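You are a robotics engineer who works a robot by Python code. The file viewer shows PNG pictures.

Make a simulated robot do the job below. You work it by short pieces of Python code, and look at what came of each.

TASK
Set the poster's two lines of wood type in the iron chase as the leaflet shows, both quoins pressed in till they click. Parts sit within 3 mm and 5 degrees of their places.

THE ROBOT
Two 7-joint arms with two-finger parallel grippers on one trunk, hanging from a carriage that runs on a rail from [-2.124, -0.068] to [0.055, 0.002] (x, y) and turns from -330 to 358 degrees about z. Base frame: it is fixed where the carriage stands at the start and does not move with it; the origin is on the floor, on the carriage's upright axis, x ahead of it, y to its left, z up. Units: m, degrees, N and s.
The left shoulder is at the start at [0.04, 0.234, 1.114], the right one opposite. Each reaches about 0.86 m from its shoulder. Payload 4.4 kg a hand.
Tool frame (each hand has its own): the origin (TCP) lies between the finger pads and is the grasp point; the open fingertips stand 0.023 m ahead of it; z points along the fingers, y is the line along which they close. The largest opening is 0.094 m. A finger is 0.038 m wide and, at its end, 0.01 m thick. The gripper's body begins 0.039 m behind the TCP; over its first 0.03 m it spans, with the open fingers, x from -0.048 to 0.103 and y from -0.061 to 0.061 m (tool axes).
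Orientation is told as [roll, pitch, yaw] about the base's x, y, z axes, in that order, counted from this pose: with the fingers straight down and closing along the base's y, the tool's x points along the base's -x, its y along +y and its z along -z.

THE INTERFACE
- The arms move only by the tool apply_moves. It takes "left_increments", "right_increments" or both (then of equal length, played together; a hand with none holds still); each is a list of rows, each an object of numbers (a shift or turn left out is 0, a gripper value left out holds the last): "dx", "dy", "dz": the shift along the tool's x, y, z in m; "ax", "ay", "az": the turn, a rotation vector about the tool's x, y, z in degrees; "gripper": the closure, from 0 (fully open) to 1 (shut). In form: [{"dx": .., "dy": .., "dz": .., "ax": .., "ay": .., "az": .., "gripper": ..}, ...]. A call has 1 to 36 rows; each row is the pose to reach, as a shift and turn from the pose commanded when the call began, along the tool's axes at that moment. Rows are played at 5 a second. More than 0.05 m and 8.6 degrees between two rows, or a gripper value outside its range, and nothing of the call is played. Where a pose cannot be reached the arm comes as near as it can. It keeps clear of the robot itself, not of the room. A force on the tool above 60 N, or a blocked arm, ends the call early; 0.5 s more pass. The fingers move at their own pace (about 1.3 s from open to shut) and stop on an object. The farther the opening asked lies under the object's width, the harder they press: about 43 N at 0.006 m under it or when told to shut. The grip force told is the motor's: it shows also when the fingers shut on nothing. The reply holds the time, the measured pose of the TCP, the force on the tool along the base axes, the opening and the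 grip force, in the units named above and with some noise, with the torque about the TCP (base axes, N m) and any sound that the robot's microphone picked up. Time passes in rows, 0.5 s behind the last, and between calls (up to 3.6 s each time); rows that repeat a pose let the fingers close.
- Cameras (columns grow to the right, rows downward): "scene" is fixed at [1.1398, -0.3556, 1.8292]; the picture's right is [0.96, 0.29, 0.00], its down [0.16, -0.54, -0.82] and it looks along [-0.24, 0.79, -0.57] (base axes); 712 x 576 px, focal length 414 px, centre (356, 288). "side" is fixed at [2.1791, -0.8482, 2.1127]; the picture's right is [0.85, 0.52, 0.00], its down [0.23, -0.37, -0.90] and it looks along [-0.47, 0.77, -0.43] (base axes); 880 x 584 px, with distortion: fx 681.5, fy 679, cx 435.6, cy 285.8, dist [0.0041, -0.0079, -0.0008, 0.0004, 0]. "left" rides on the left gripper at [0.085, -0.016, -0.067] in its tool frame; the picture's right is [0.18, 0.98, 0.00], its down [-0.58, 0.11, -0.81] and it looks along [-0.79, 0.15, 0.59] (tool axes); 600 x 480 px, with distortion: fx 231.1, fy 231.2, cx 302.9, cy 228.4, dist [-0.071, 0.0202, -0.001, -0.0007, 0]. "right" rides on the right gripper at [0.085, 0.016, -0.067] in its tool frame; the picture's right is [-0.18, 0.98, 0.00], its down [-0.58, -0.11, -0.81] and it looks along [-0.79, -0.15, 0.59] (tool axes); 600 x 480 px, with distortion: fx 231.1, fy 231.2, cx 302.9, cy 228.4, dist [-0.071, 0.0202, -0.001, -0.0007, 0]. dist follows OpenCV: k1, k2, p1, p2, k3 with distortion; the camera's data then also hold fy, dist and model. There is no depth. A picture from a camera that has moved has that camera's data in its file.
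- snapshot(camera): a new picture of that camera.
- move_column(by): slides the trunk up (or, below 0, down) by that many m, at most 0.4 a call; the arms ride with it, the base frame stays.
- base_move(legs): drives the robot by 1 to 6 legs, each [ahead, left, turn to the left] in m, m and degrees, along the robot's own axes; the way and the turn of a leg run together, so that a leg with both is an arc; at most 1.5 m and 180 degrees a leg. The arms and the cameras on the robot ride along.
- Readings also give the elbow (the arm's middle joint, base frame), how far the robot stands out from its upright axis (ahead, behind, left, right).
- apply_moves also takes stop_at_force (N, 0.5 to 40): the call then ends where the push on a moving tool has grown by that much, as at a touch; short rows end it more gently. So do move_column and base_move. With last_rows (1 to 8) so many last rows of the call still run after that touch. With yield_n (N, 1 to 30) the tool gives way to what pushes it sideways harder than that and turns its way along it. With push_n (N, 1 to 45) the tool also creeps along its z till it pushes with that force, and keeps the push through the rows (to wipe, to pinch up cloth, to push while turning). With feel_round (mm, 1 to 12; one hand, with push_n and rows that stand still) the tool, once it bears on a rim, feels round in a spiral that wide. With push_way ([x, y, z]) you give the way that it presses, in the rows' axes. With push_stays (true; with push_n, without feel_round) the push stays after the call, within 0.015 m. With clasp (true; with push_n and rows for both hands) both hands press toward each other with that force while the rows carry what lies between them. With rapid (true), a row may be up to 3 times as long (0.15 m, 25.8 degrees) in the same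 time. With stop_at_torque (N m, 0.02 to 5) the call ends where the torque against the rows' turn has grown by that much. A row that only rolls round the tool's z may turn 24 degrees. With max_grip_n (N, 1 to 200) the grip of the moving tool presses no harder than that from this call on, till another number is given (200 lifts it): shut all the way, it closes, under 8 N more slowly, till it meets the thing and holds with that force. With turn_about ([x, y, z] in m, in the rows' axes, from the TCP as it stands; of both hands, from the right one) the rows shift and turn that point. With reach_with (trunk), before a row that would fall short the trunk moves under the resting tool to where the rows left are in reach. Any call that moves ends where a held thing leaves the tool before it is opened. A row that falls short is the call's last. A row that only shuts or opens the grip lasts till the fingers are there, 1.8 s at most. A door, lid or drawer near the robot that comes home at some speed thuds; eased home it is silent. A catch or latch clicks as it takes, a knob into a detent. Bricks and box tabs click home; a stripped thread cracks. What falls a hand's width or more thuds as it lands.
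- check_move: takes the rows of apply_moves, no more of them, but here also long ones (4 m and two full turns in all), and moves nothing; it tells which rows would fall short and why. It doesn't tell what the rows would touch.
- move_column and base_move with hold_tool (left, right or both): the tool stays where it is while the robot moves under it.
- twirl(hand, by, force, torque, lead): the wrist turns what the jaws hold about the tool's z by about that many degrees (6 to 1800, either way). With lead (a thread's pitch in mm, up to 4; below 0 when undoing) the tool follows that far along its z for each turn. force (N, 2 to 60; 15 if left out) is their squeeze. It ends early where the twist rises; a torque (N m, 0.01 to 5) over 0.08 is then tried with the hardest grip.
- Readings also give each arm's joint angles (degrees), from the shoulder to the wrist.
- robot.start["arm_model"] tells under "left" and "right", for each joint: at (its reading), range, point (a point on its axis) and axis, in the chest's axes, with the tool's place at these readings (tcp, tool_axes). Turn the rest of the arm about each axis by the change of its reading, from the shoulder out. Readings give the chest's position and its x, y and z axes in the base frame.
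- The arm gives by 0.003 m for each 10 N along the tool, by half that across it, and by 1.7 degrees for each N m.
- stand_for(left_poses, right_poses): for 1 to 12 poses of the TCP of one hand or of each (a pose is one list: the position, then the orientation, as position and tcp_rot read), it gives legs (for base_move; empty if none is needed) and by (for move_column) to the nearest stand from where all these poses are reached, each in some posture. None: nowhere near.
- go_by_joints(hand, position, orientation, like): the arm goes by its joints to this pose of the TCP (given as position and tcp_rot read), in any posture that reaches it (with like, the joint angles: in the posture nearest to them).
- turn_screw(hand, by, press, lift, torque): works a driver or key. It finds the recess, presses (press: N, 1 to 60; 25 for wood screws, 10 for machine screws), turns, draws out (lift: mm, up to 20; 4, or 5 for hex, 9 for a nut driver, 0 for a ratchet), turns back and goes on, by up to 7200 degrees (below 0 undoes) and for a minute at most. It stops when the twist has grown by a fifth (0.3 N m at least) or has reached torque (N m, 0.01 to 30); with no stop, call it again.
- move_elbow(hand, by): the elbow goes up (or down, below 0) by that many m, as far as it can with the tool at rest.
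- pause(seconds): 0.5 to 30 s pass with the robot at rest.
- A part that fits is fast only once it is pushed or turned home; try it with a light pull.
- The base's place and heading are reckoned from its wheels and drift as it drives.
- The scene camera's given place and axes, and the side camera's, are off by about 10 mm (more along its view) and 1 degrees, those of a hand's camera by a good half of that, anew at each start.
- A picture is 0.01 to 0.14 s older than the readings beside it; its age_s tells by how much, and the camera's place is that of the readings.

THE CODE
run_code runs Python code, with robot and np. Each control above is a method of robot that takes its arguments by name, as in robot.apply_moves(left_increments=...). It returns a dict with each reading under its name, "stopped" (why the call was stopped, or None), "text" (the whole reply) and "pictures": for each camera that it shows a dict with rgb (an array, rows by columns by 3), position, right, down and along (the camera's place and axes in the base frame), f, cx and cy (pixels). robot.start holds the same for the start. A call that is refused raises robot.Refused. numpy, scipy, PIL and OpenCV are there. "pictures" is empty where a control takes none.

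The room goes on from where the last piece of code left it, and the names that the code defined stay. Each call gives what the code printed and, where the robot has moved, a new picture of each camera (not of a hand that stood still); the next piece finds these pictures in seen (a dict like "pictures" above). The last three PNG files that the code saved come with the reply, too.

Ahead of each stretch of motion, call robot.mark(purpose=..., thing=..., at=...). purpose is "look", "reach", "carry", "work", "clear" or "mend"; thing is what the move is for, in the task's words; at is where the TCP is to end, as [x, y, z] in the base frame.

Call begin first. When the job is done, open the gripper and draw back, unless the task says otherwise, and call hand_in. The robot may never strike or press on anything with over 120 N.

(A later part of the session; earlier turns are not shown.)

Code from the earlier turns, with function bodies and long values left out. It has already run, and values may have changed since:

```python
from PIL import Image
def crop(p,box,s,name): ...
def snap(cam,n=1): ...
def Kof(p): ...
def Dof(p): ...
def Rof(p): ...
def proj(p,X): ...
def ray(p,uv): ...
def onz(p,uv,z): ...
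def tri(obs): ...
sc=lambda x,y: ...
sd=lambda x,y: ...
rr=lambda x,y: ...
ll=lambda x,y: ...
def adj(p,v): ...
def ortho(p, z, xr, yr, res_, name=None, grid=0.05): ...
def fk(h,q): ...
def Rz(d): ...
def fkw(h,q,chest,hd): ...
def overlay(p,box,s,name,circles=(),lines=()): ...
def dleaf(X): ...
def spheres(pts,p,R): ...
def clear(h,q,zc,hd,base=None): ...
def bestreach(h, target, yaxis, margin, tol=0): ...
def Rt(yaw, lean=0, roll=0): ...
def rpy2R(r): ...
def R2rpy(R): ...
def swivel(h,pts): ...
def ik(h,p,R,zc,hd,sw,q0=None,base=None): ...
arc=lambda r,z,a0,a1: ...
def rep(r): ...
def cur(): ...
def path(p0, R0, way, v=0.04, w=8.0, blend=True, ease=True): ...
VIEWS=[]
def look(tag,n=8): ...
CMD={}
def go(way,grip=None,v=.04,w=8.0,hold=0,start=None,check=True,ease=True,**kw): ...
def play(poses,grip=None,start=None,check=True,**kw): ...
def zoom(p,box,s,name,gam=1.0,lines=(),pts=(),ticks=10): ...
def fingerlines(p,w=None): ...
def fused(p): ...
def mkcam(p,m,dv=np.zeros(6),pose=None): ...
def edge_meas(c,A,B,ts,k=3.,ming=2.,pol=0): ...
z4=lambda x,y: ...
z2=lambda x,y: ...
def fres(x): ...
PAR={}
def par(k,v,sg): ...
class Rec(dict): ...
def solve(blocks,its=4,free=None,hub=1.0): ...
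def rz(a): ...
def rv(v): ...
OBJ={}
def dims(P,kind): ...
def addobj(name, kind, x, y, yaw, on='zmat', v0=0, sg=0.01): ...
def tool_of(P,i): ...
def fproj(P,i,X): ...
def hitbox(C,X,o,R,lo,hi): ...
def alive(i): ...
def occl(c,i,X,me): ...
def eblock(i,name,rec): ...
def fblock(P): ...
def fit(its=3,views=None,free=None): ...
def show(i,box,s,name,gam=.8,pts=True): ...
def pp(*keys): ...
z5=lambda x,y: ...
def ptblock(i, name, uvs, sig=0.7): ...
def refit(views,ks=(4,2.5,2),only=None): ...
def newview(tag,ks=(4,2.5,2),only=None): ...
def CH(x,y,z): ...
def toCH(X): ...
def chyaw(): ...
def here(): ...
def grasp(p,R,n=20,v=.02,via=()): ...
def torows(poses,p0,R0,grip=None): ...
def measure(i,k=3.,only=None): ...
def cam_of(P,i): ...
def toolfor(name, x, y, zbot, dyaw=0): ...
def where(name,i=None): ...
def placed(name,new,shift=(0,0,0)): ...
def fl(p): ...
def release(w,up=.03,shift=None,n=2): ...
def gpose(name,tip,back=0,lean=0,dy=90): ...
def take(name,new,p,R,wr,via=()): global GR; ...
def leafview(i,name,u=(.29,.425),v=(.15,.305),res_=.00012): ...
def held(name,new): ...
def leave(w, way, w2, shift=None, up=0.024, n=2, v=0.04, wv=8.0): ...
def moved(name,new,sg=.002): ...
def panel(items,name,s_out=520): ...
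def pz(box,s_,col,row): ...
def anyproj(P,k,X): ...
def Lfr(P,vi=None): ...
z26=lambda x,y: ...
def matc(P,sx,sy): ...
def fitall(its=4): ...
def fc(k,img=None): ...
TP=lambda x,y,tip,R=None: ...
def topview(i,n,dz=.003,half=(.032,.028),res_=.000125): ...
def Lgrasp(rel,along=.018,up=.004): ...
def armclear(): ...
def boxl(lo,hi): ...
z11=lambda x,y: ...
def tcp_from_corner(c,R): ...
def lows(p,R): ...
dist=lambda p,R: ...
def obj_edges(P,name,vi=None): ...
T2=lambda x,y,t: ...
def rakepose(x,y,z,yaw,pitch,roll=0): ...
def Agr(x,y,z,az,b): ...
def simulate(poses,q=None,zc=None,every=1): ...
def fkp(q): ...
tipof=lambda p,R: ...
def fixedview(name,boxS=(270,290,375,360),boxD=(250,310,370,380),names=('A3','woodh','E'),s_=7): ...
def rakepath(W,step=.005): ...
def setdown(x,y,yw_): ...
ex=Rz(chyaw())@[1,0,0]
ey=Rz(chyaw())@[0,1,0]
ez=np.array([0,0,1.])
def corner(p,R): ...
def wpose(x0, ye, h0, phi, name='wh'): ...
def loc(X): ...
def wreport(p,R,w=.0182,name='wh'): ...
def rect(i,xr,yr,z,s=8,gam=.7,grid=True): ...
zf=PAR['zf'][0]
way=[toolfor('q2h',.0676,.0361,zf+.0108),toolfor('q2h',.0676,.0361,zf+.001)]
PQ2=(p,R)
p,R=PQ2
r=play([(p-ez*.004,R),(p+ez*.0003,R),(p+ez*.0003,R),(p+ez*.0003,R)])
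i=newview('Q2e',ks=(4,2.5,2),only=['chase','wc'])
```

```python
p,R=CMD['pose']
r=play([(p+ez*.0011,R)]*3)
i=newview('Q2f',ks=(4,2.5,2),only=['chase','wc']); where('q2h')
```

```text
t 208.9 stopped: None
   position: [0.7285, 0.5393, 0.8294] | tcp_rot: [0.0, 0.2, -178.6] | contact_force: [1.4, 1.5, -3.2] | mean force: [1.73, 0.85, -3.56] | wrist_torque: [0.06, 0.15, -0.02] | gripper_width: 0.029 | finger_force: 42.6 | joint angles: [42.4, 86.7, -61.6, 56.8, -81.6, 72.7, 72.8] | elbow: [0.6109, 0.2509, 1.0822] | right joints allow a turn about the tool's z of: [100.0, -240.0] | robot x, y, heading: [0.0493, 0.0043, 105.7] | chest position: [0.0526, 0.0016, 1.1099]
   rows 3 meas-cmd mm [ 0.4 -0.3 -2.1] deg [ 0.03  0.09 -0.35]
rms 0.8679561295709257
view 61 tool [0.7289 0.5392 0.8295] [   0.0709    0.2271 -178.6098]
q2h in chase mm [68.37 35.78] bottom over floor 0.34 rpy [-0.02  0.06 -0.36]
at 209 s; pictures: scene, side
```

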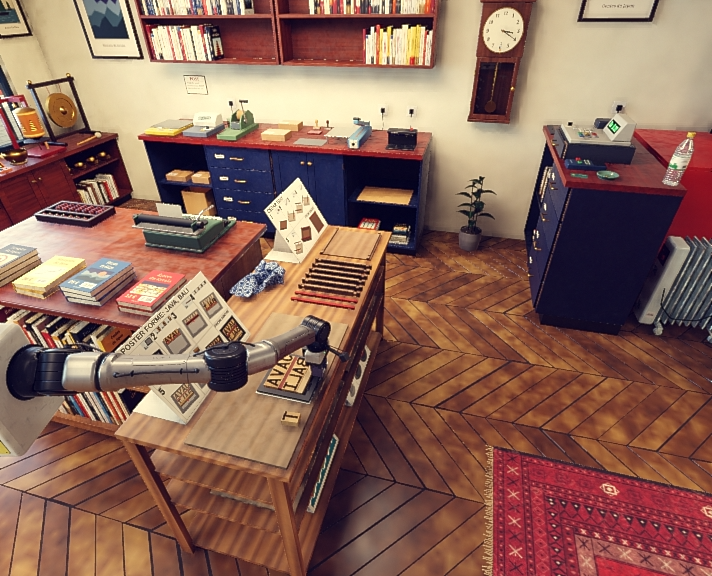

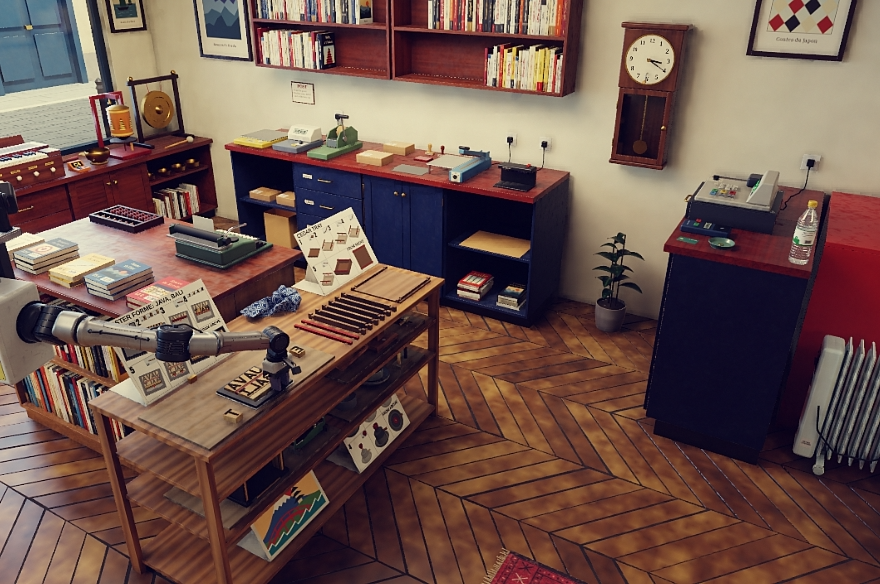

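```python
placed('q2h','q2c')
p,R=CMD['pose']
robot.mark(purpose='clear',thing='quoin',at=fl(p+ez*.03))
play([(p-ez*.001,R)]*2,[.042]*2)
p,R=CMD['pose']
pQ,RQ=gpose('q1',.0118,back=.0138,dy=180); print(pQ,R2rpy(RQ))
robot.mark(purpose='reach',thing='quoin',at=fl(pQ))
way=[(p+ez*.02,R),(p+ez*.036-ex*.012,R),(pQ+ez*.034+[.003,0,0],RQ)]
poses=path(p,R,way,v=.028); q=simulate(poses,every=3)
play(poses); armclear()
i=newview('preQ1',ks=(5,4,2.5,2)); pp('oq1','dq')
show(i,(150,40,450,280),4,'a.png')
```

```text
t 209.9 stopped: None
   position: [0.7284, 0.5393, 0.8295] | tcp_rot: [0.0, 0.2, -178.6] | contact_force: [-0.2, 0.0, 0.3] | wrist_torque: [0.0, 0.02, -0.01] | gripper_width: 0.0421 | finger_force: 0.2 | joint angles: [42.4, 86.7, -61.6, 56.9, -81.6, 72.7, 72.8] | elbow: [0.6109, 0.2509, 1.0822] | right joints allow a turn about the tool's z of: [100.0, -240.0] | robot x, y, heading: [0.0493, 0.0043, 105.7] | chest position: [0.0525, 0.0017, 1.11]
   rows 2 meas-cmd mm [ 0.3 -0.3 -1. ] deg [ 0.03  0.09 -0.35]
[0.4523 0.416  0.8263] [   0.       0.    -177.979]
0 [ 44  87 -61  58 -83  74  73] 0.6434 leaf 0.083 finger 0.8206 camera 0.9022 block 0.8825
3 [ 42  96 -63  79 -82  71  86] 0.5823 leaf 0.086 finger 0.8423 camera 0.9238 block 0.9041
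6 [ 41 102 -65  98 -84  66 101] 0.51 leaf 0.086 finger 0.8406 camera 0.9219 block 0.9025
9 [ 40 104 -65 113 -89  64 115] 0.4401 leaf 0.086 finger 0.8389 camera 0.9201 block 0.9009
12 [ 40 103 -64 125 -95  65 129] 0.3815 leaf 0.059 finger 0.8375 camera 0.9185 block 0.8995
13 [ 40 103 -64 126 -96  65 131] 0.3762 leaf 0.053 finger 0.8373 camera 0.9183 block 0.8993
t 213.2 stopped: None
   position: [0.4553, 0.4176, 0.8595] | tcp_rot: [-0.2, 0.2, -178.2] | contact_force: [-0.4, 0.8, -0.1] | wrist_torque: [0.02, 0.0, 0.0] | gripper_width: 0.0421 | finger_force: 0.1 | joint angles: [40.6, 103.0, -65.0, 125.9, -96.2, 65.2, 130.9] | elbow: [0.631, 0.1796, 1.1603] | right joints allow a turn about the tool's z of: [40.0, -300.0] | robot x, y, heading: [0.0493, 0.0043, 105.7] | chest position: [0.0521, 0.0024, 1.1102]
   rows 14 meas-cmd mm [-0.   1.6 -0.8] deg [ 0.21 -0.19 -0.22]
leaflet clearance 0.051 swivel 68 reach 0.377
rms 0.8679011575754476
view 62 tool [0.4559 0.418  0.8592] [  -0.1607    0.2559 -178.233 ]
oq1 [438.51 415.47   2.62] +- [0.31 0.27 0.55]
dq [12.01 29.58 20.53] +- [0.06 0.1  0.09]
at 213 s; pictures: scene, right, side, a.png
```

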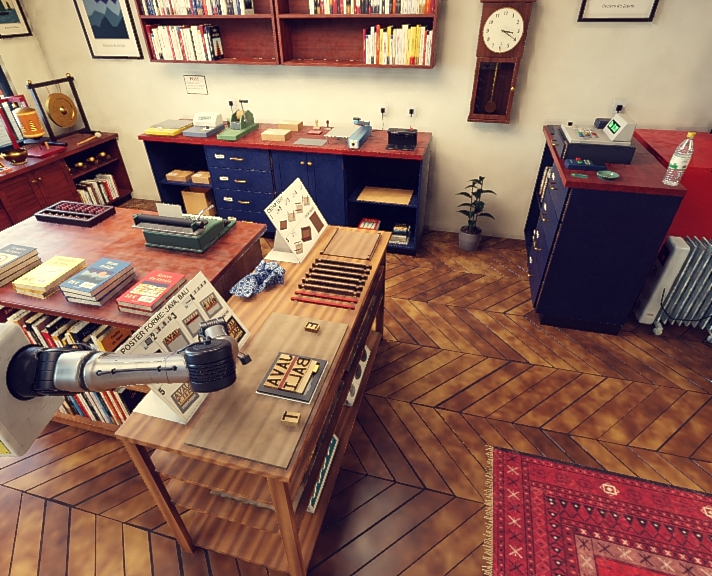

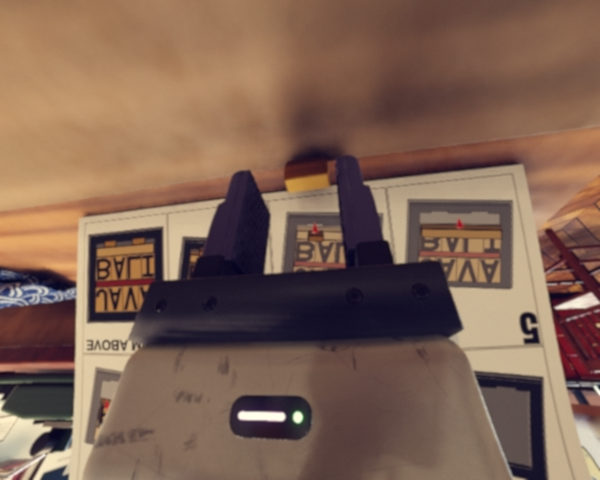

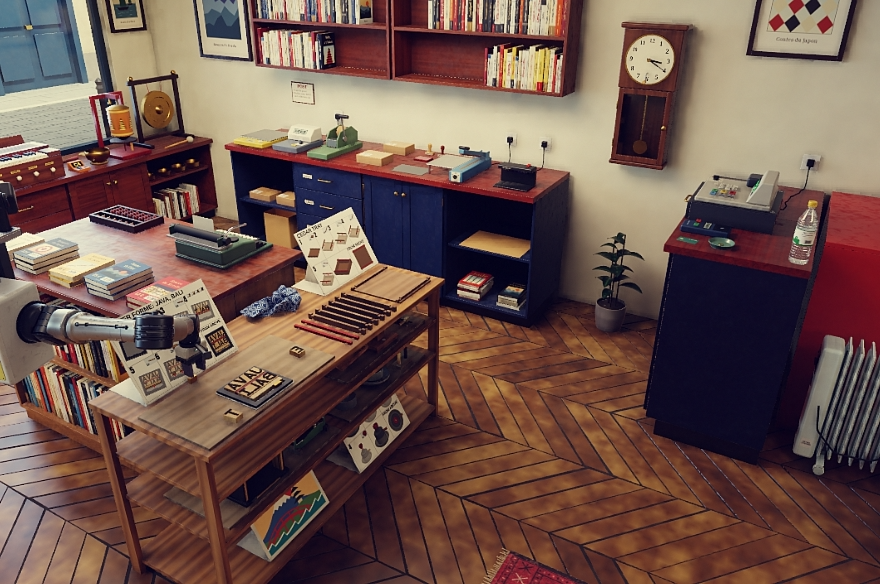

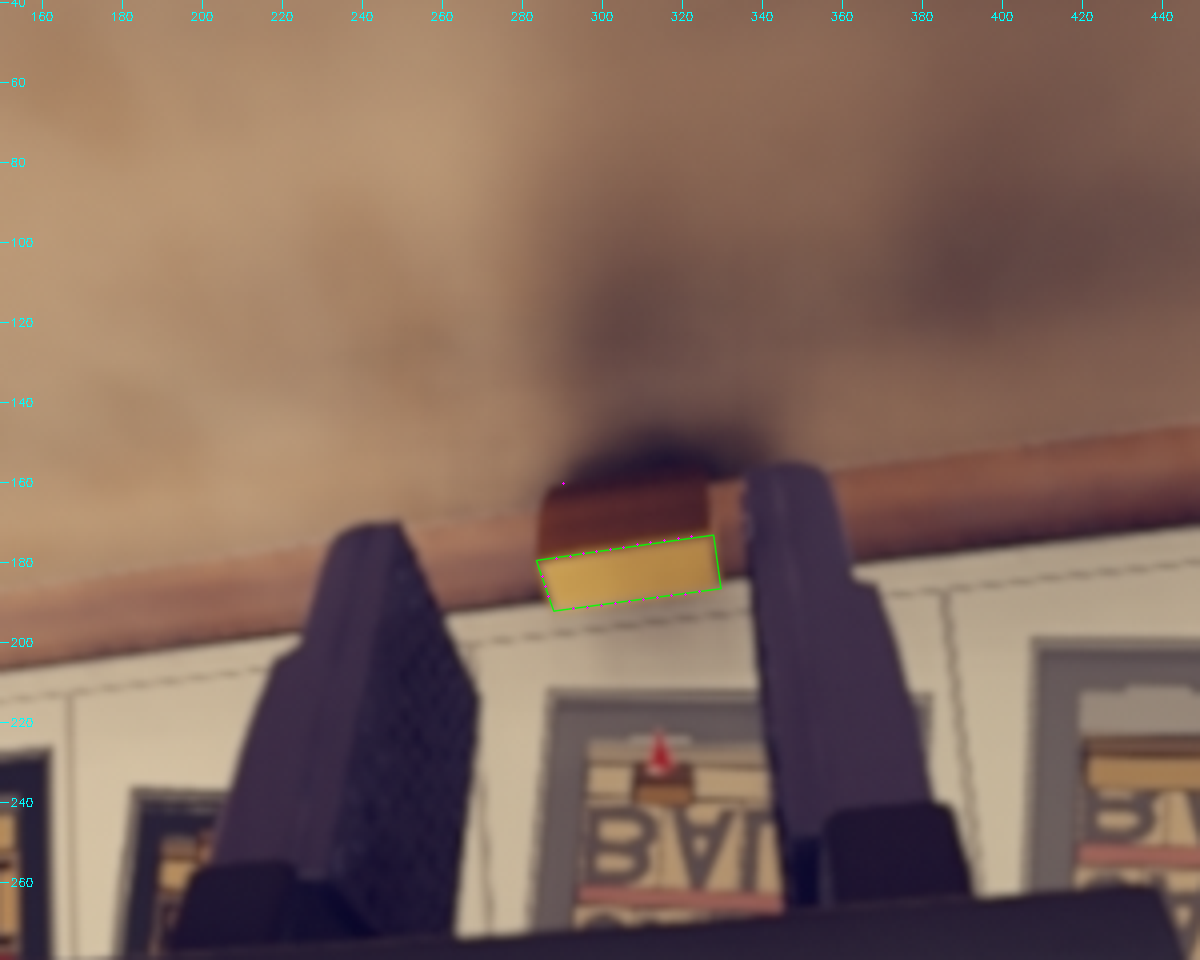

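```python
pQ,RQ=gpose('q1',.0118,back=.0135,dy=180)
take('q1','q1h',pQ,RQ,(.026,.033),via=[(pQ+ez*.016,RQ)])
zf=PAR['zf'][0]
pT,RT=toolfor('q1h',.068,-.0355,zf+.0205); print(pT,R2rpy(RT))
robot.mark(purpose='carry',thing='quoin',at=fl(toolfor('q1h',.068,-.036,zf+.0015)[0]))
way=[(pQ+ez*.02+[.002,0,0],RQ),(pQ+[.014,.003,.046],RQ),(pT+ez*.022,RT),(pT,RT)]
poses=path(pQ,RQ,way,v=.028)
play(poses)
i=newview('hovQ1',ks=(6,4,2.5,2)); where('q1h'); where('wc'); where('q2c'); pp('gq1h')
show(i,(60,60,460,300),3.2,'a.png')
```

```text
t 215.5 stopped: None
   position: [0.4519, 0.4143, 0.8271] | tcp_rot: [-0.1, -0.3, -177.4] | contact_force: [0.0, 0.3, 1.3] | mean force: [-0.25, -0.09, 0.29] | wrist_torque: [-0.01, -0.01, -0.01] | gripper_width: 0.0292 | finger_force: 43.2 | joint angles: [38.2, 100.5, -67.7, 124.9, -100.1, 61.3, 131.9] | elbow: [0.6291, 0.1925, 1.1485] | right joints allow a turn about the tool's z of: [40.0, -300.0] | robot x, y, heading: [0.0493, 0.0043, 105.7] | chest position: [0.0521, 0.0025, 1.1102]
   rows 6 meas-cmd mm [-0.1 -1.8  0.7] deg [ 0.09  0.3  -0.02]
[0.7319 0.4681 0.8497] [   0.        0.     -178.2116]
t 218.7 stopped: None
   position: [0.7321, 0.4676, 0.8485] | tcp_rot: [0.0, -0.2, -178.3] | contact_force: [-0.2, -0.6, -0.2] | wrist_torque: [0.0, -0.01, -0.01] | gripper_width: 0.0292 | finger_force: 43.0 | joint angles: [42.4, 100.6, -72.9, 73.6, -72.3, 64.1, 74.2] | elbow: [0.6323, 0.1868, 1.1435] | right joints allow a turn about the tool's z of: [100.0, -240.0] | robot x, y, heading: [0.0493, 0.0043, 105.7] | chest position: [0.0516, 0.0024, 1.1097]
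   rows 14 meas-cmd mm [ 0.2 -0.5 -1.2] deg [-0.01  0.2  -0.09]
rms 0.867874768841241
view 63 tool [0.7321 0.4668 0.8492] [   0.0129   -0.1926 -178.1693]
q1h in chase mm [ 68.57 -36.81] bottom over floor 20.26 rpy [0.01 0.33 0.06]
wc in chase mm [50.38 -0.03] bottom over floor 0.0 rpy [0.   0.   0.28]
q2c in chase mm [67.75 35.88] bottom over floor 0.0 rpy [ 0.    0.   -0.79]
gq1h [ 0.52 -0.   -0.16  0.41 -2.34 -0.31] +- [0.6  0.3  0.52 2.93 5.44 2.95]
at 219 s; pictures: scene, right, side, a.png
```

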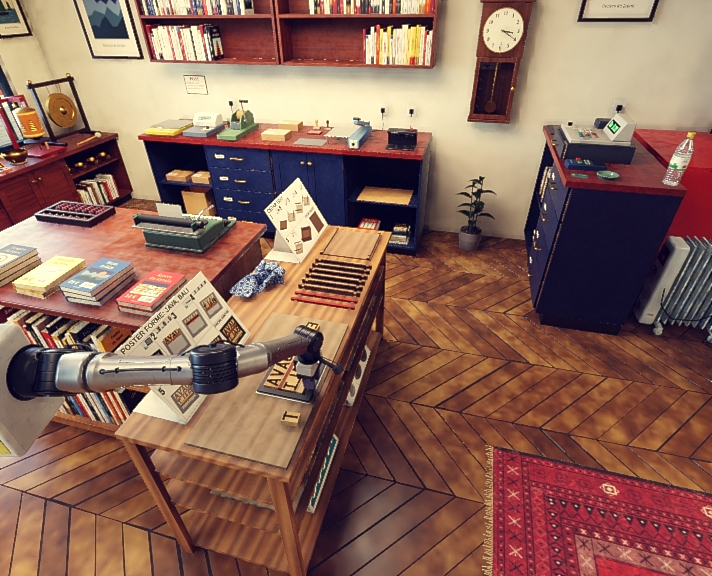

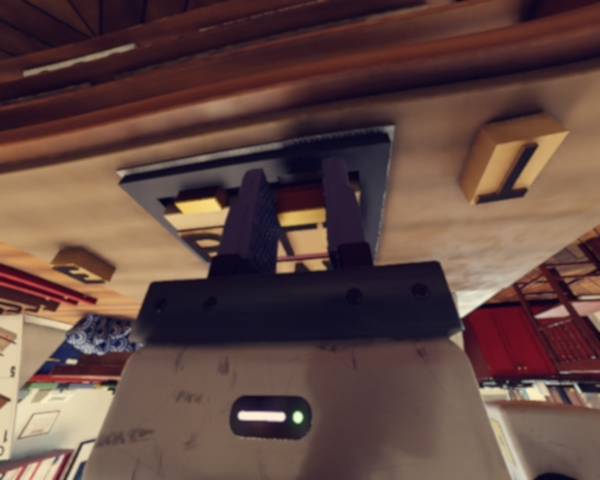

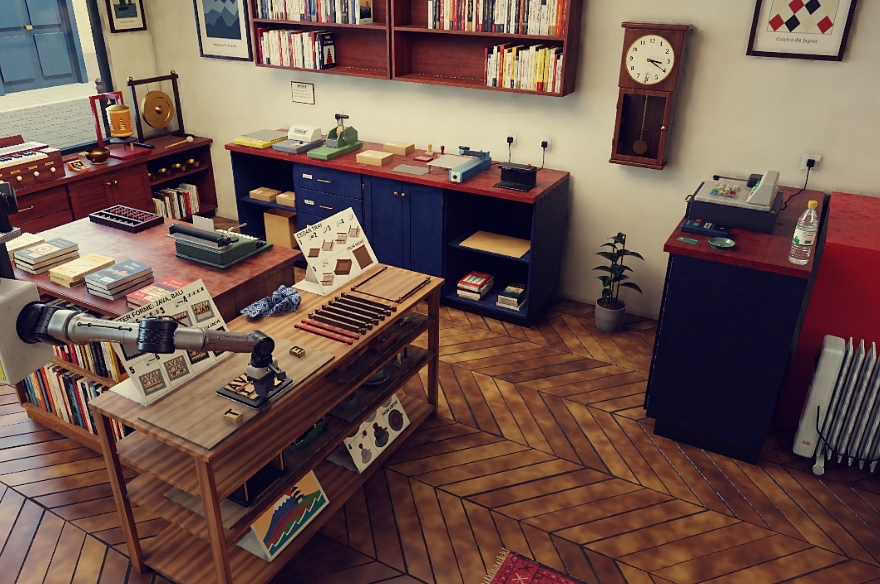

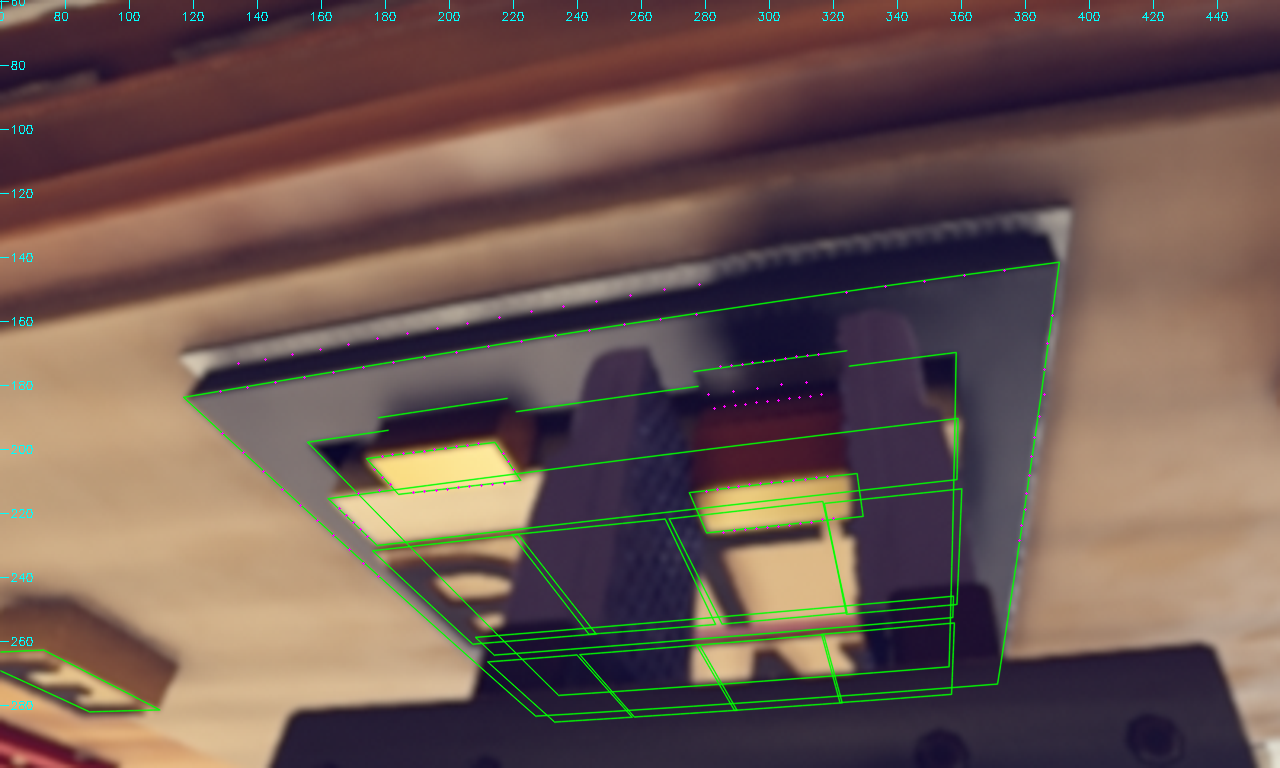

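```python
zf=PAR['zf'][0]
r=go([toolfor('q1h',.0678,-.0363,zf+.0112)],v=.004,start=here(),stop_at_force=4)
i=newview('Q1b',ks=(4,2.5,2)); where('q1h'); where('wc'); pp('gq1h')
show(i,(100,100,460,300),3.6,'a.png',gam=.6)
```

```text
t 219.8 stopped: None
   position: [0.7307, 0.4669, 0.8405] | tcp_rot: [0.0, -0.2, -178.3] | contact_force: [0.3, -0.1, -1.0] | wrist_torque: [-0.02, -0.04, 0.0] | gripper_width: 0.0292 | finger_force: 43.0 | joint angles: [42.0, 100.1, -73.5, 73.4, -72.1, 63.0, 74.2] | elbow: [0.6303, 0.1878, 1.1423] | right joints allow a turn about the tool's z of: [100.0, -240.0] | robot x, y, heading: [0.0493, 0.0043, 105.7] | chest position: [0.0516, 0.0024, 1.1097]
   rows 4 meas-cmd mm [-0.5 -0.4  0.2] deg [ 0.01  0.33 -0.07]
rms 0.8690694855257807
view 64 tool [0.7308 0.4669 0.8408] [  -0.0294   -0.1791 -178.2255]
q1h in chase mm [ 67.6  -36.67] bottom over floor 12.09 rpy [0.05 0.52 0.01]
wc in chase mm [50.37 -0.05] bottom over floor 0.0 rpy [0.   0.   0.24]
gq1h [ 0.78  0.   -0.4   0.44 -5.91 -0.36] +- [0.54 0.3  0.47 2.88 5.06 2.91]
at 220 s; pictures: scene, right, side, a.png
```

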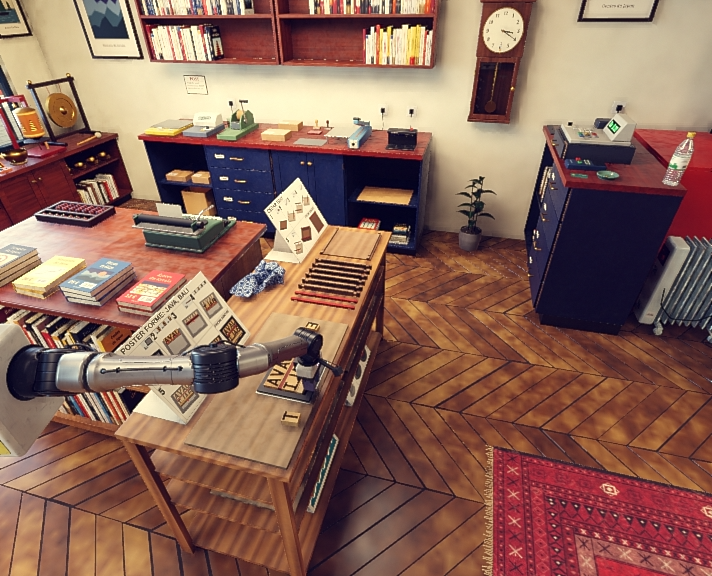

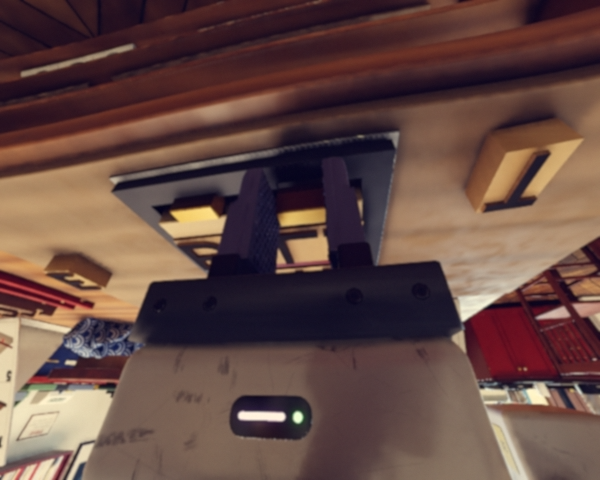

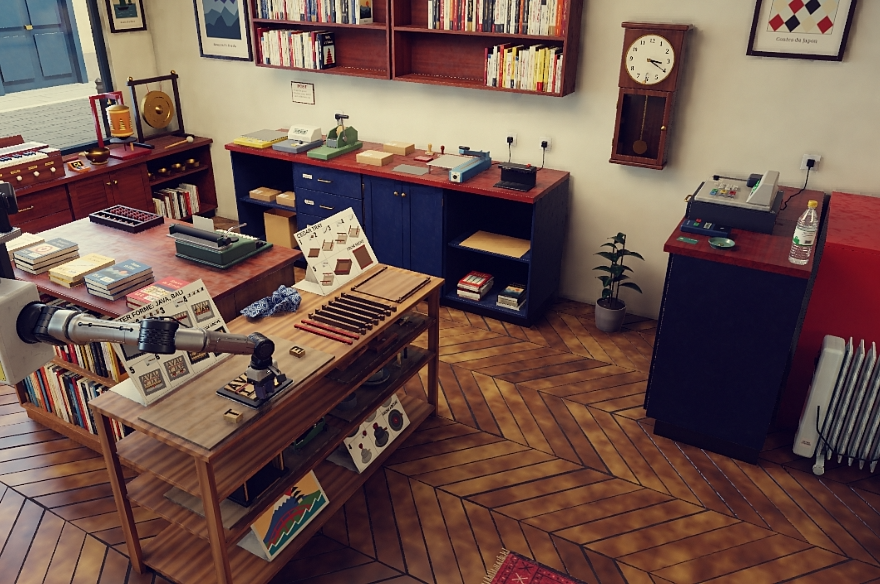

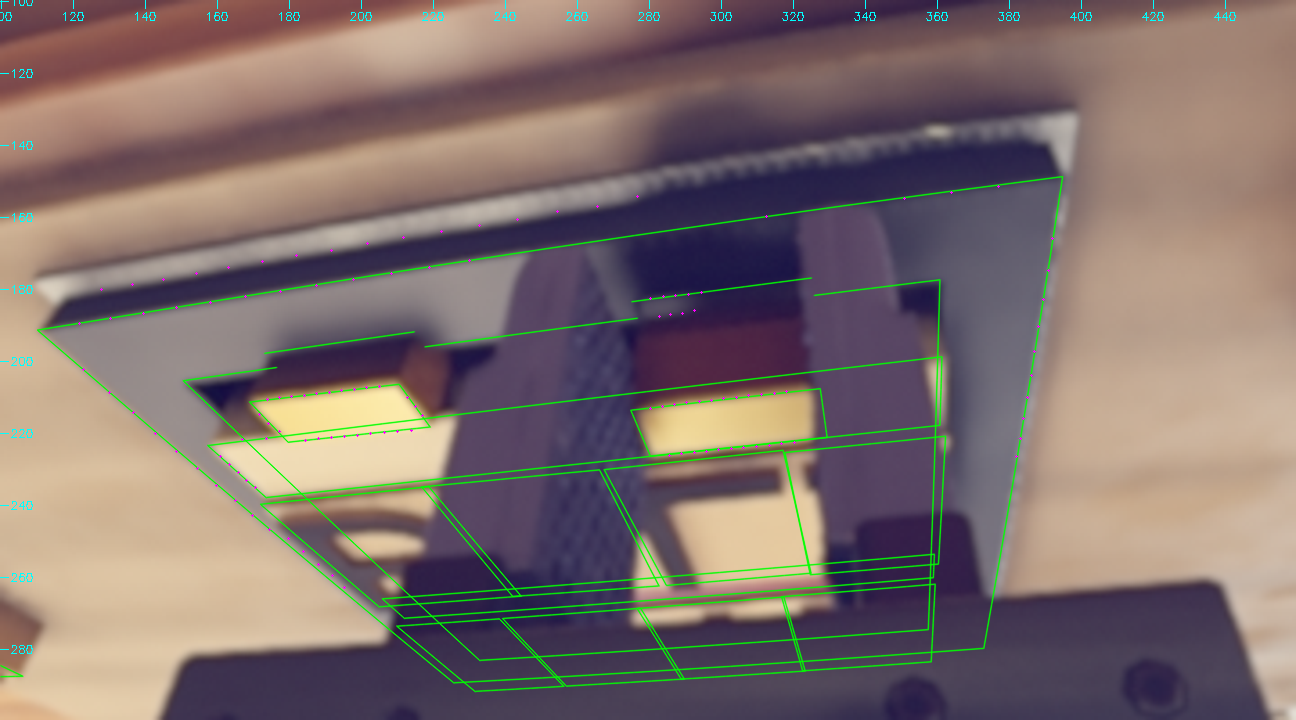

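```python
zf=PAR['zf'][0]
st=here(); p,R=st
way=[(p+ey*.0007-ez*.0013,R),(p+ey*.0007-ez*.0111,R)]
r=go(way,v=.002,start=st,stop_at_force=4)
i=newview('Q1c',ks=(4,2.5,2)); where('q1h'); where('wc')
show(i,(100,100,460,300),3.6,'a.png',gam=.6)
```

```text
t 221.8 stopped: stopped in row 8 (right hand): the force on the tool changed by as much as was asked; the commanded pose now lies on the row's line, as far along as the tool got
   position: [0.7304, 0.4674, 0.8307] | tcp_rot: [0.2, 0.4, -178.3] | contact_force: [2.8, -1.2, 0.9] | wrist_torque: [-0.07, -0.08, 0.02] | gripper_width: 0.0292 | finger_force: 43.3 | joint angles: [41.3, 99.4, -74.0, 73.1, -72.6, 61.8, 74.7] | elbow: [0.6296, 0.1921, 1.1372] | right joints allow a turn about the tool's z of: [100.0, -240.0] | robot x, y, heading: [0.0493, 0.0043, 105.7] | chest position: [0.052, 0.0022, 1.1097] | stopped in row 8 (right hand): the force on the tool changed by as much as was asked; the commanded pose now lies on the row's line, as far along as the tool got
rms 0.8683531818289212
view 65 tool [0.7307 0.4676 0.8312] [   0.0489    0.3839 -178.19  ]
q1h in chase mm [ 67.41 -35.96] bottom over floor 2.07 rpy [-0.01 -0.12  0.06]
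wc in chase mm [50.36 -0.05] bottom over floor 0.0 rpy [0.   0.   0.21]
at 222 s; pictures: scene, right, side, a.png
```

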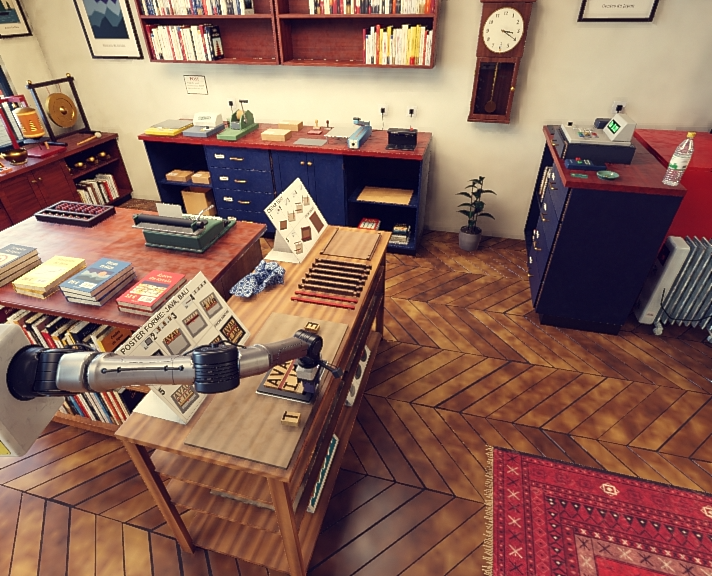

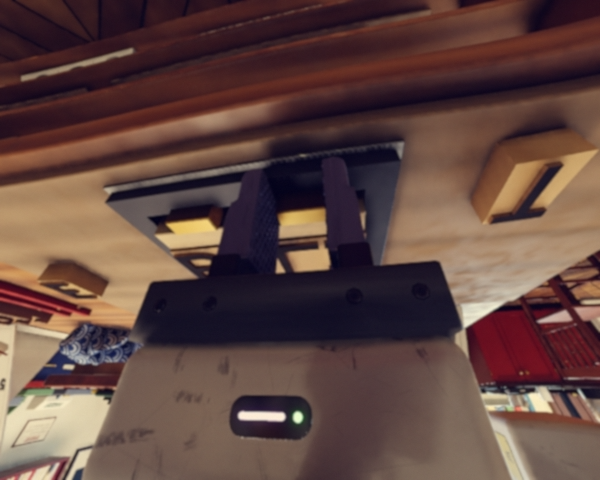

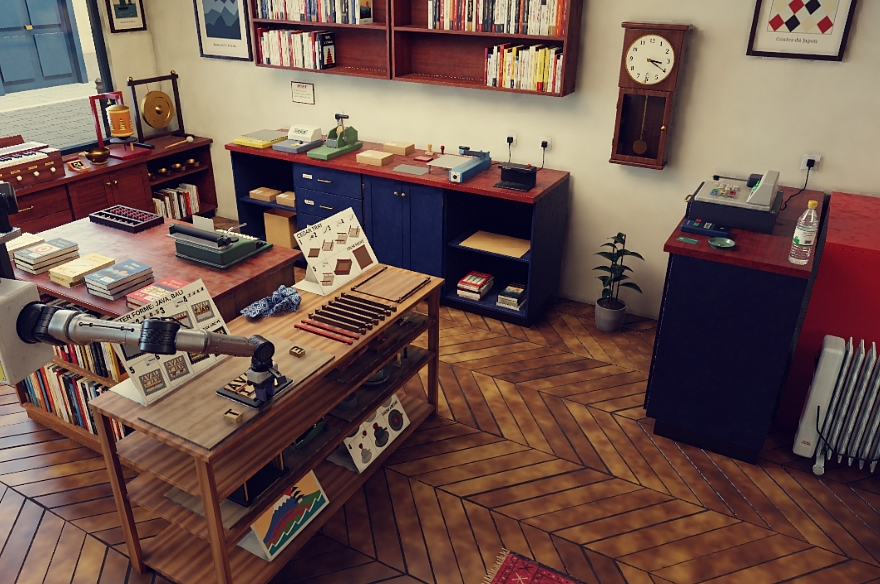

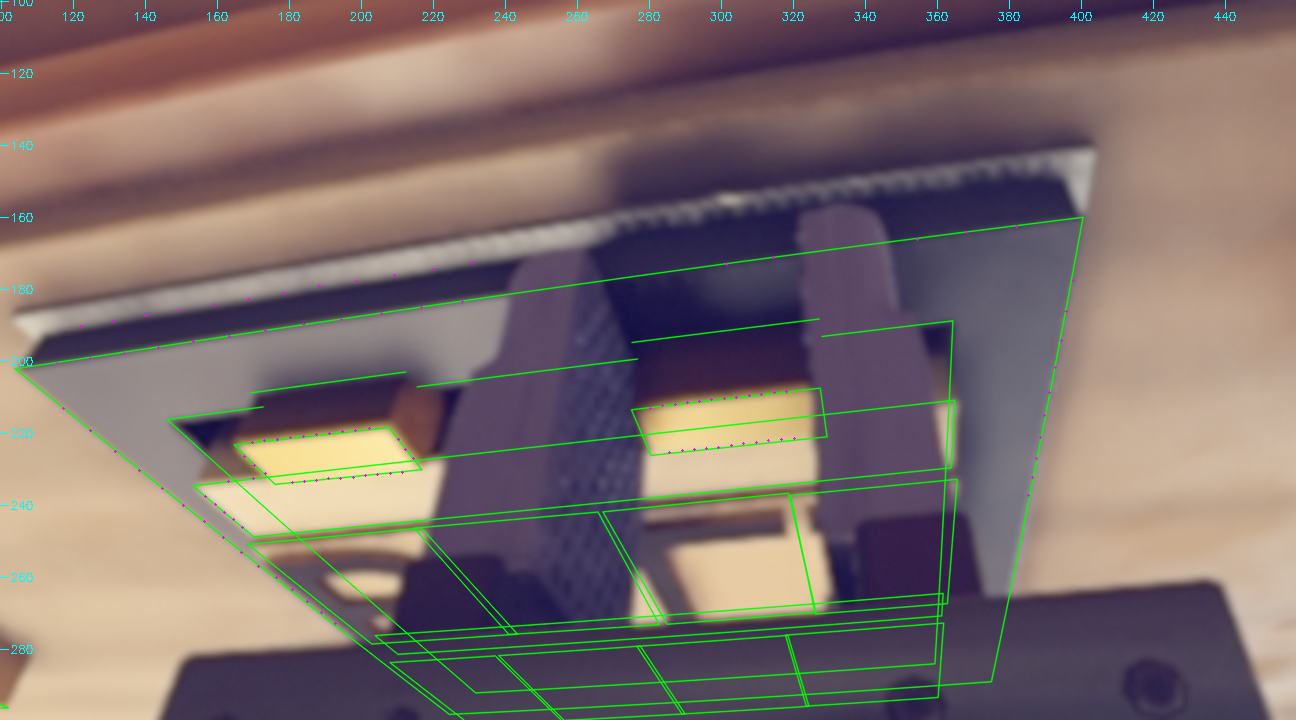

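```python
p,R=here(); PQ1=(p,R)
robot.mark(purpose='work',thing='quoin',at=fl(p-ez*.002))
r=play([(p+ex*.0006-ez*.0015*k,R) for k in range(1,7)],start=(p,R),stop_at_force=26); print('heard',r.get('heard'))
i=newview('Q1d',ks=(4,2.5,2),only=['chase','wc','q2c']); where('q1h'); where('wc')
show(i,(100,100,460,300),3.6,'a.png',gam=.6)
```

```text
t 223.3 stopped: None
   position: [0.7327, 0.4679, 0.8297] | tcp_rot: [0.1, -0.1, -178.2] | contact_force: [-6.5, -6.9, 19.5] | wrist_torque: [-0.17, 0.26, 0.06] | gripper_width: 0.0292 | finger_force: 43.3 | joint angles: [41.2, 99.1, -74.2, 72.4, -71.6, 61.8, 73.7] | elbow: [0.6282, 0.1934, 1.1381] | right joints allow a turn about the tool's z of: [100.0, -240.0] | robot x, y, heading: [0.0493, 0.0043, 105.7] | chest position: [0.0521, 0.0024, 1.11] | heard: snap
   rows 6 meas-cmd mm [1.4 0.3 7.5] deg [-0.07  0.48 -0.01]
heard snap
rms 0.8670164247035427
view 66 tool [0.7322 0.4673 0.83  ] [   0.0733   -0.1613 -178.162 ]
q1h in chase mm [ 68.73 -36.3 ] bottom over floor 0.92 rpy [-0.03  0.41  0.09]
wc in chase mm [50.36 -0.05] bottom over floor 0.0 rpy [0.   0.   0.19]
at 223 s; pictures: scene, side, a.png
```

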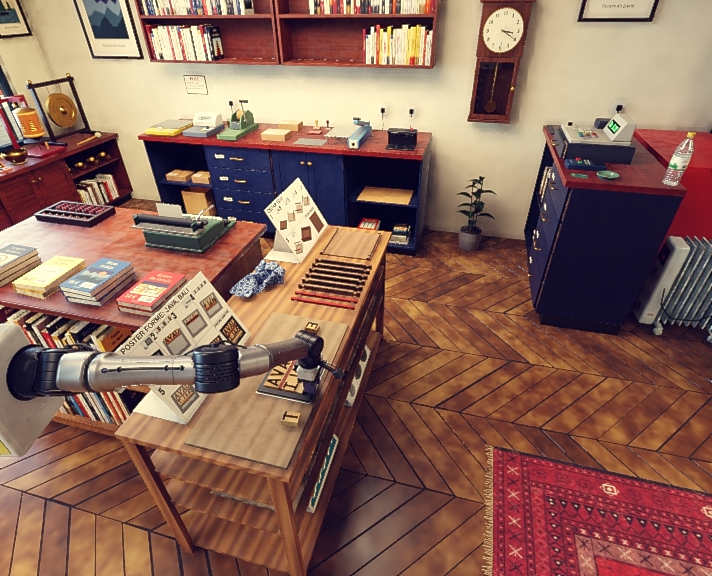

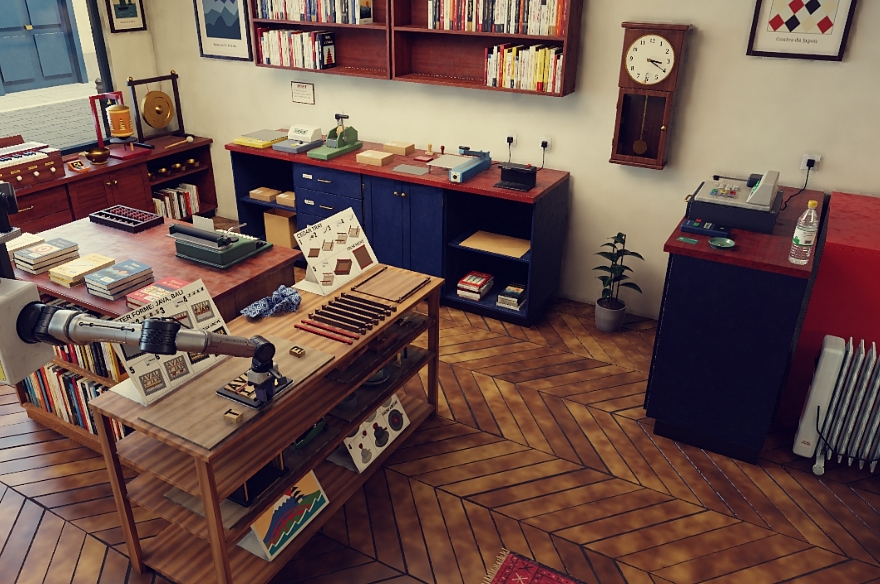

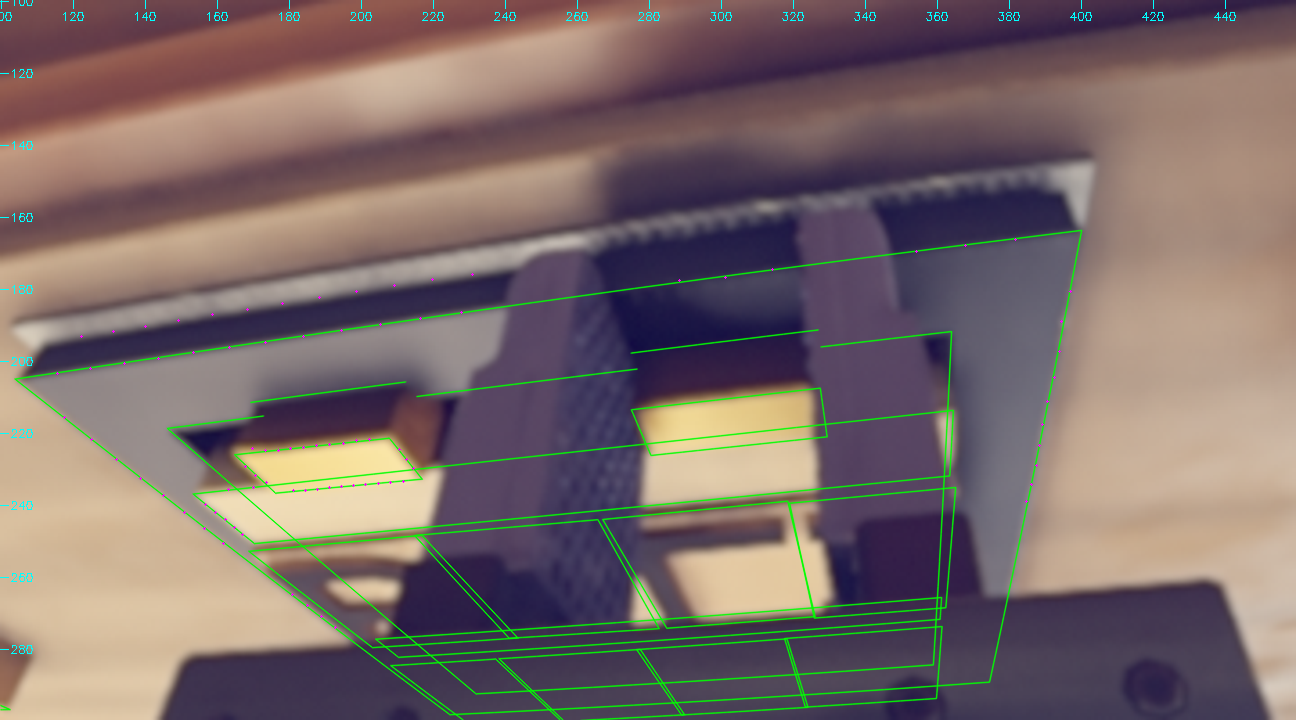

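```python
p,R=CMD['pose']
r=play([(p+ez*.005,R)]+[(p+ez*.009,R)]*3); print('heard',r.get('heard'))
i=newview('Q1e',ks=(4,2.5,2)); where('q1h'); where('q2c')
```

```text
t 224.2 stopped: None
   position: [0.7326, 0.4679, 0.8297] | tcp_rot: [0.0, 0.1, -178.4] | contact_force: [1.5, -0.1, -3.4] | mean force: [1.58, 0.55, -2.53] | wrist_torque: [-0.02, 0.16, 0.0] | gripper_width: 0.0292 | finger_force: 43.2 | joint angles: [41.1, 99.2, -74.1, 72.5, -71.8, 61.7, 73.8] | elbow: [0.6282, 0.1934, 1.1381] | right joints allow a turn about the tool's z of: [100.0, -240.0] | robot x, y, heading: [0.0494, 0.0043, 105.7] | chest position: [0.0516, 0.0023, 1.1096]
   rows 4 meas-cmd mm [ 1.3  0.3 -1.5] deg [ 0.04  0.29 -0.21]
heard None
rms 0.8658638899516695
view 67 tool [0.7321 0.4672 0.83  ] [  -0.0179    0.061  -178.248 ]
q1h in chase mm [ 68.44 -36.41] bottom over floor 0.68 rpy [0.07 0.13 0.01]
q2c in chase mm [67.84 35.94] bottom over floor 0.0 rpy [ 0.    0.   -0.91]
at 224 s; pictures: scene, side
```

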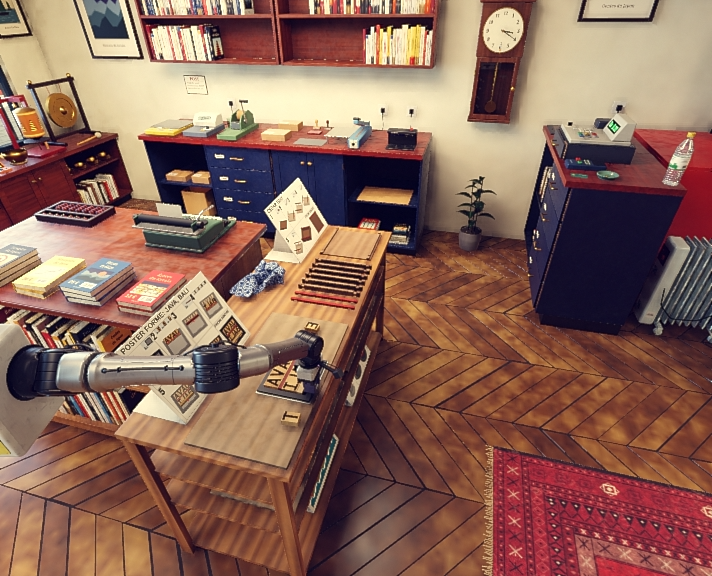

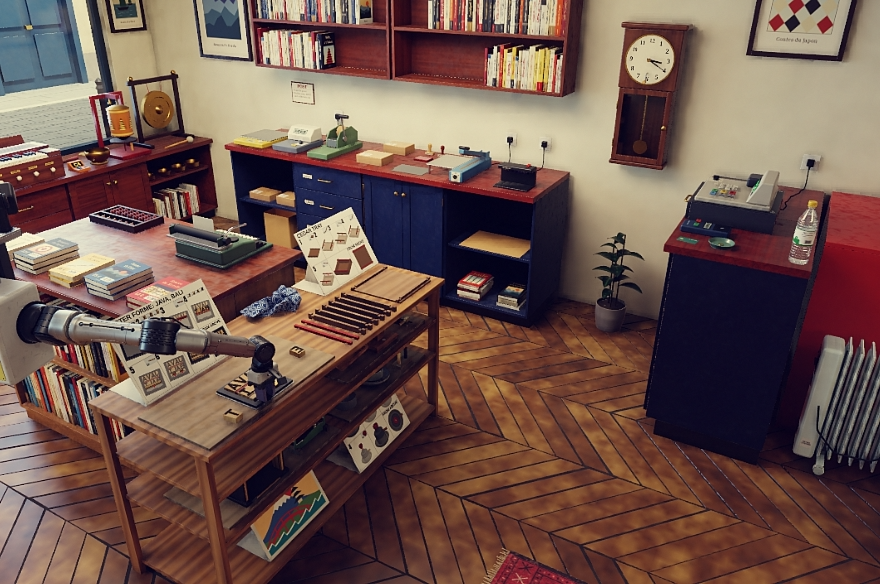

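```python
placed('q1h','q1c')
p,R=CMD['pose']; p=p-ez*.0008
pE=CH(-.030,-.019,.965); RE=Rt(181.8,-30)
way=[(p+ez*.022,R),(p+ez*.045-ex*.006,R),(pE,RE)]
poses=[(p,R)]*2+path(p,R,way,v=.025); q=simulate(poses,every=3)
robot.mark(purpose='clear',thing='quoin',at=fl(pE))
r=play(poses,[.042]*4+[.094]*(len(poses)-4)); print('heard',r.get('heard')); armclear()
for n,new in zip(['A1c3x','Vc3x','A2cx','Jcx','redc','Ic','Lc','A3r','Bc','wc','q1c','q2c'],['fA1','fV','fA2','fJ','fred','fI','fL','fA3','fB','fw','fq1','fq2']):
    if OBJ[n]['v0']<len(VIEWS): moved(n,new)
i=newview('final',ks=(3,2.5,2))
for n in alive(i):
    if n not in('E','T'): where(n)
pp('chase','oE','oT')
Image.fromarray(rect(i,(-100,100),(-100,100),PAR['zf'][0]+.0193,s=6,gam=.8)).save('a.png')
show(i,(150,0,450,260),4,'b.png')
zoom(fc('S',snap('scene',8)),(230,300,370,440),7,'c.png',.9,ticks=0)
```

```text
0 [ 41  99 -74  73 -72  62  74] 0.6018 leaf 0.085 finger 0.8073 camera 0.8891 block 0.8691
3 [ 42 102 -70  76 -74  66  76] 0.5924 leaf 0.085 finger 0.8442 camera 0.9260 block 0.9060
6 [ 40 107 -61  95 -93  71  98] 0.5224 leaf 0.085 finger 0.8913 camera 0.9983 block 0.9440
9 [  37  106  -51  107 -108   85  114] 0.468 leaf 0.085 finger 0.9317 camera 1.0563 block 0.9722
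10 [  37  105  -50  108 -110   87  115] 0.4636 leaf 0.085 finger 0.9356 camera 1.0615 block 0.9748
t 227.2 stopped: None
   position: [0.6211, 0.4812, 0.9652] | tcp_rot: [0.1, 29.8, -178.2] | contact_force: [-0.9, 0.3, -0.3] | wrist_torque: [0.02, 0.0, -0.02] | gripper_width: 0.094 | finger_force: 0.0 | joint angles: [37.1, 105.6, -49.9, 107.9, -109.4, 86.9, 114.4] | elbow: [0.6289, 0.1742, 1.1822] | right joints allow a turn about the tool's z of: [60.0, -290.0] | robot x, y, heading: [0.0493, 0.0043, 105.7] | chest position: [0.0514, 0.0025, 1.1102]
   rows 11 meas-cmd mm [1.1 0.1 0.2] deg [-0.09  0.2  -0.05]
heard None
leaflet clearance 0.086 swivel 73 reach 0.464
rms 0.8725343361756358
view 68 tool [0.6201 0.4817 0.9638] [   0.047    29.7826 -178.1928]
q1c in chase mm [ 67.88 -35.57] bottom over floor 0.0 rpy [ 0.    0.   -0.21]
fA1 in chase mm [-45.97 -53.49] bottom over floor 0.0 rpy [0.   0.   0.12]
fV in chase mm [-46.12 -15.28] bottom over floor 0.0 rpy [0.  0.  0.2]
fA2 in chase mm [-46.06  22.33] bottom over floor 0.0 rpy [0.  0.  0.1]
fJ in chase mm [-46.03  57.88] bottom over floor 0.0 rpy [0.   0.   0.09]
fred in chase mm [-15.3    0.09] bottom over floor 0.0 rpy [ 0.    0.   -0.06]
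fI in chase mm [ 16.45 -57.38] bottom over floor 0.0 rpy [  0.    0.  179.9]
fL in chase mm [ 16.4  -24.35] bottom over floor 0.0 rpy [0.   0.   0.28]
fA3 in chase mm [16.57 14.31] bottom over floor 0.0 rpy [ 0.    0.   -0.09]
fB in chase mm [16.51 51.76] bottom over floor 0.0 rpy [ 0.    0.   -0.23]
fw in chase mm [50.01  0.22] bottom over floor 0.0 rpy [0.   0.   0.18]
fq2 in chase mm [67.61 35.99] bottom over floor 0.0 rpy [ 0.    0.   -0.59]
chase [649.38 501.02   1.78] +- [0.15 0.15 0.05]
oE [621.93 744.31  -1.96] +- [0.38 0.36 0.21]
oT [714.76 337.19   6.  ] +- [ 1.44  1.16 17.19]
at 227 s; pictures: scene, right, side, a.png, b.png, c.png
```

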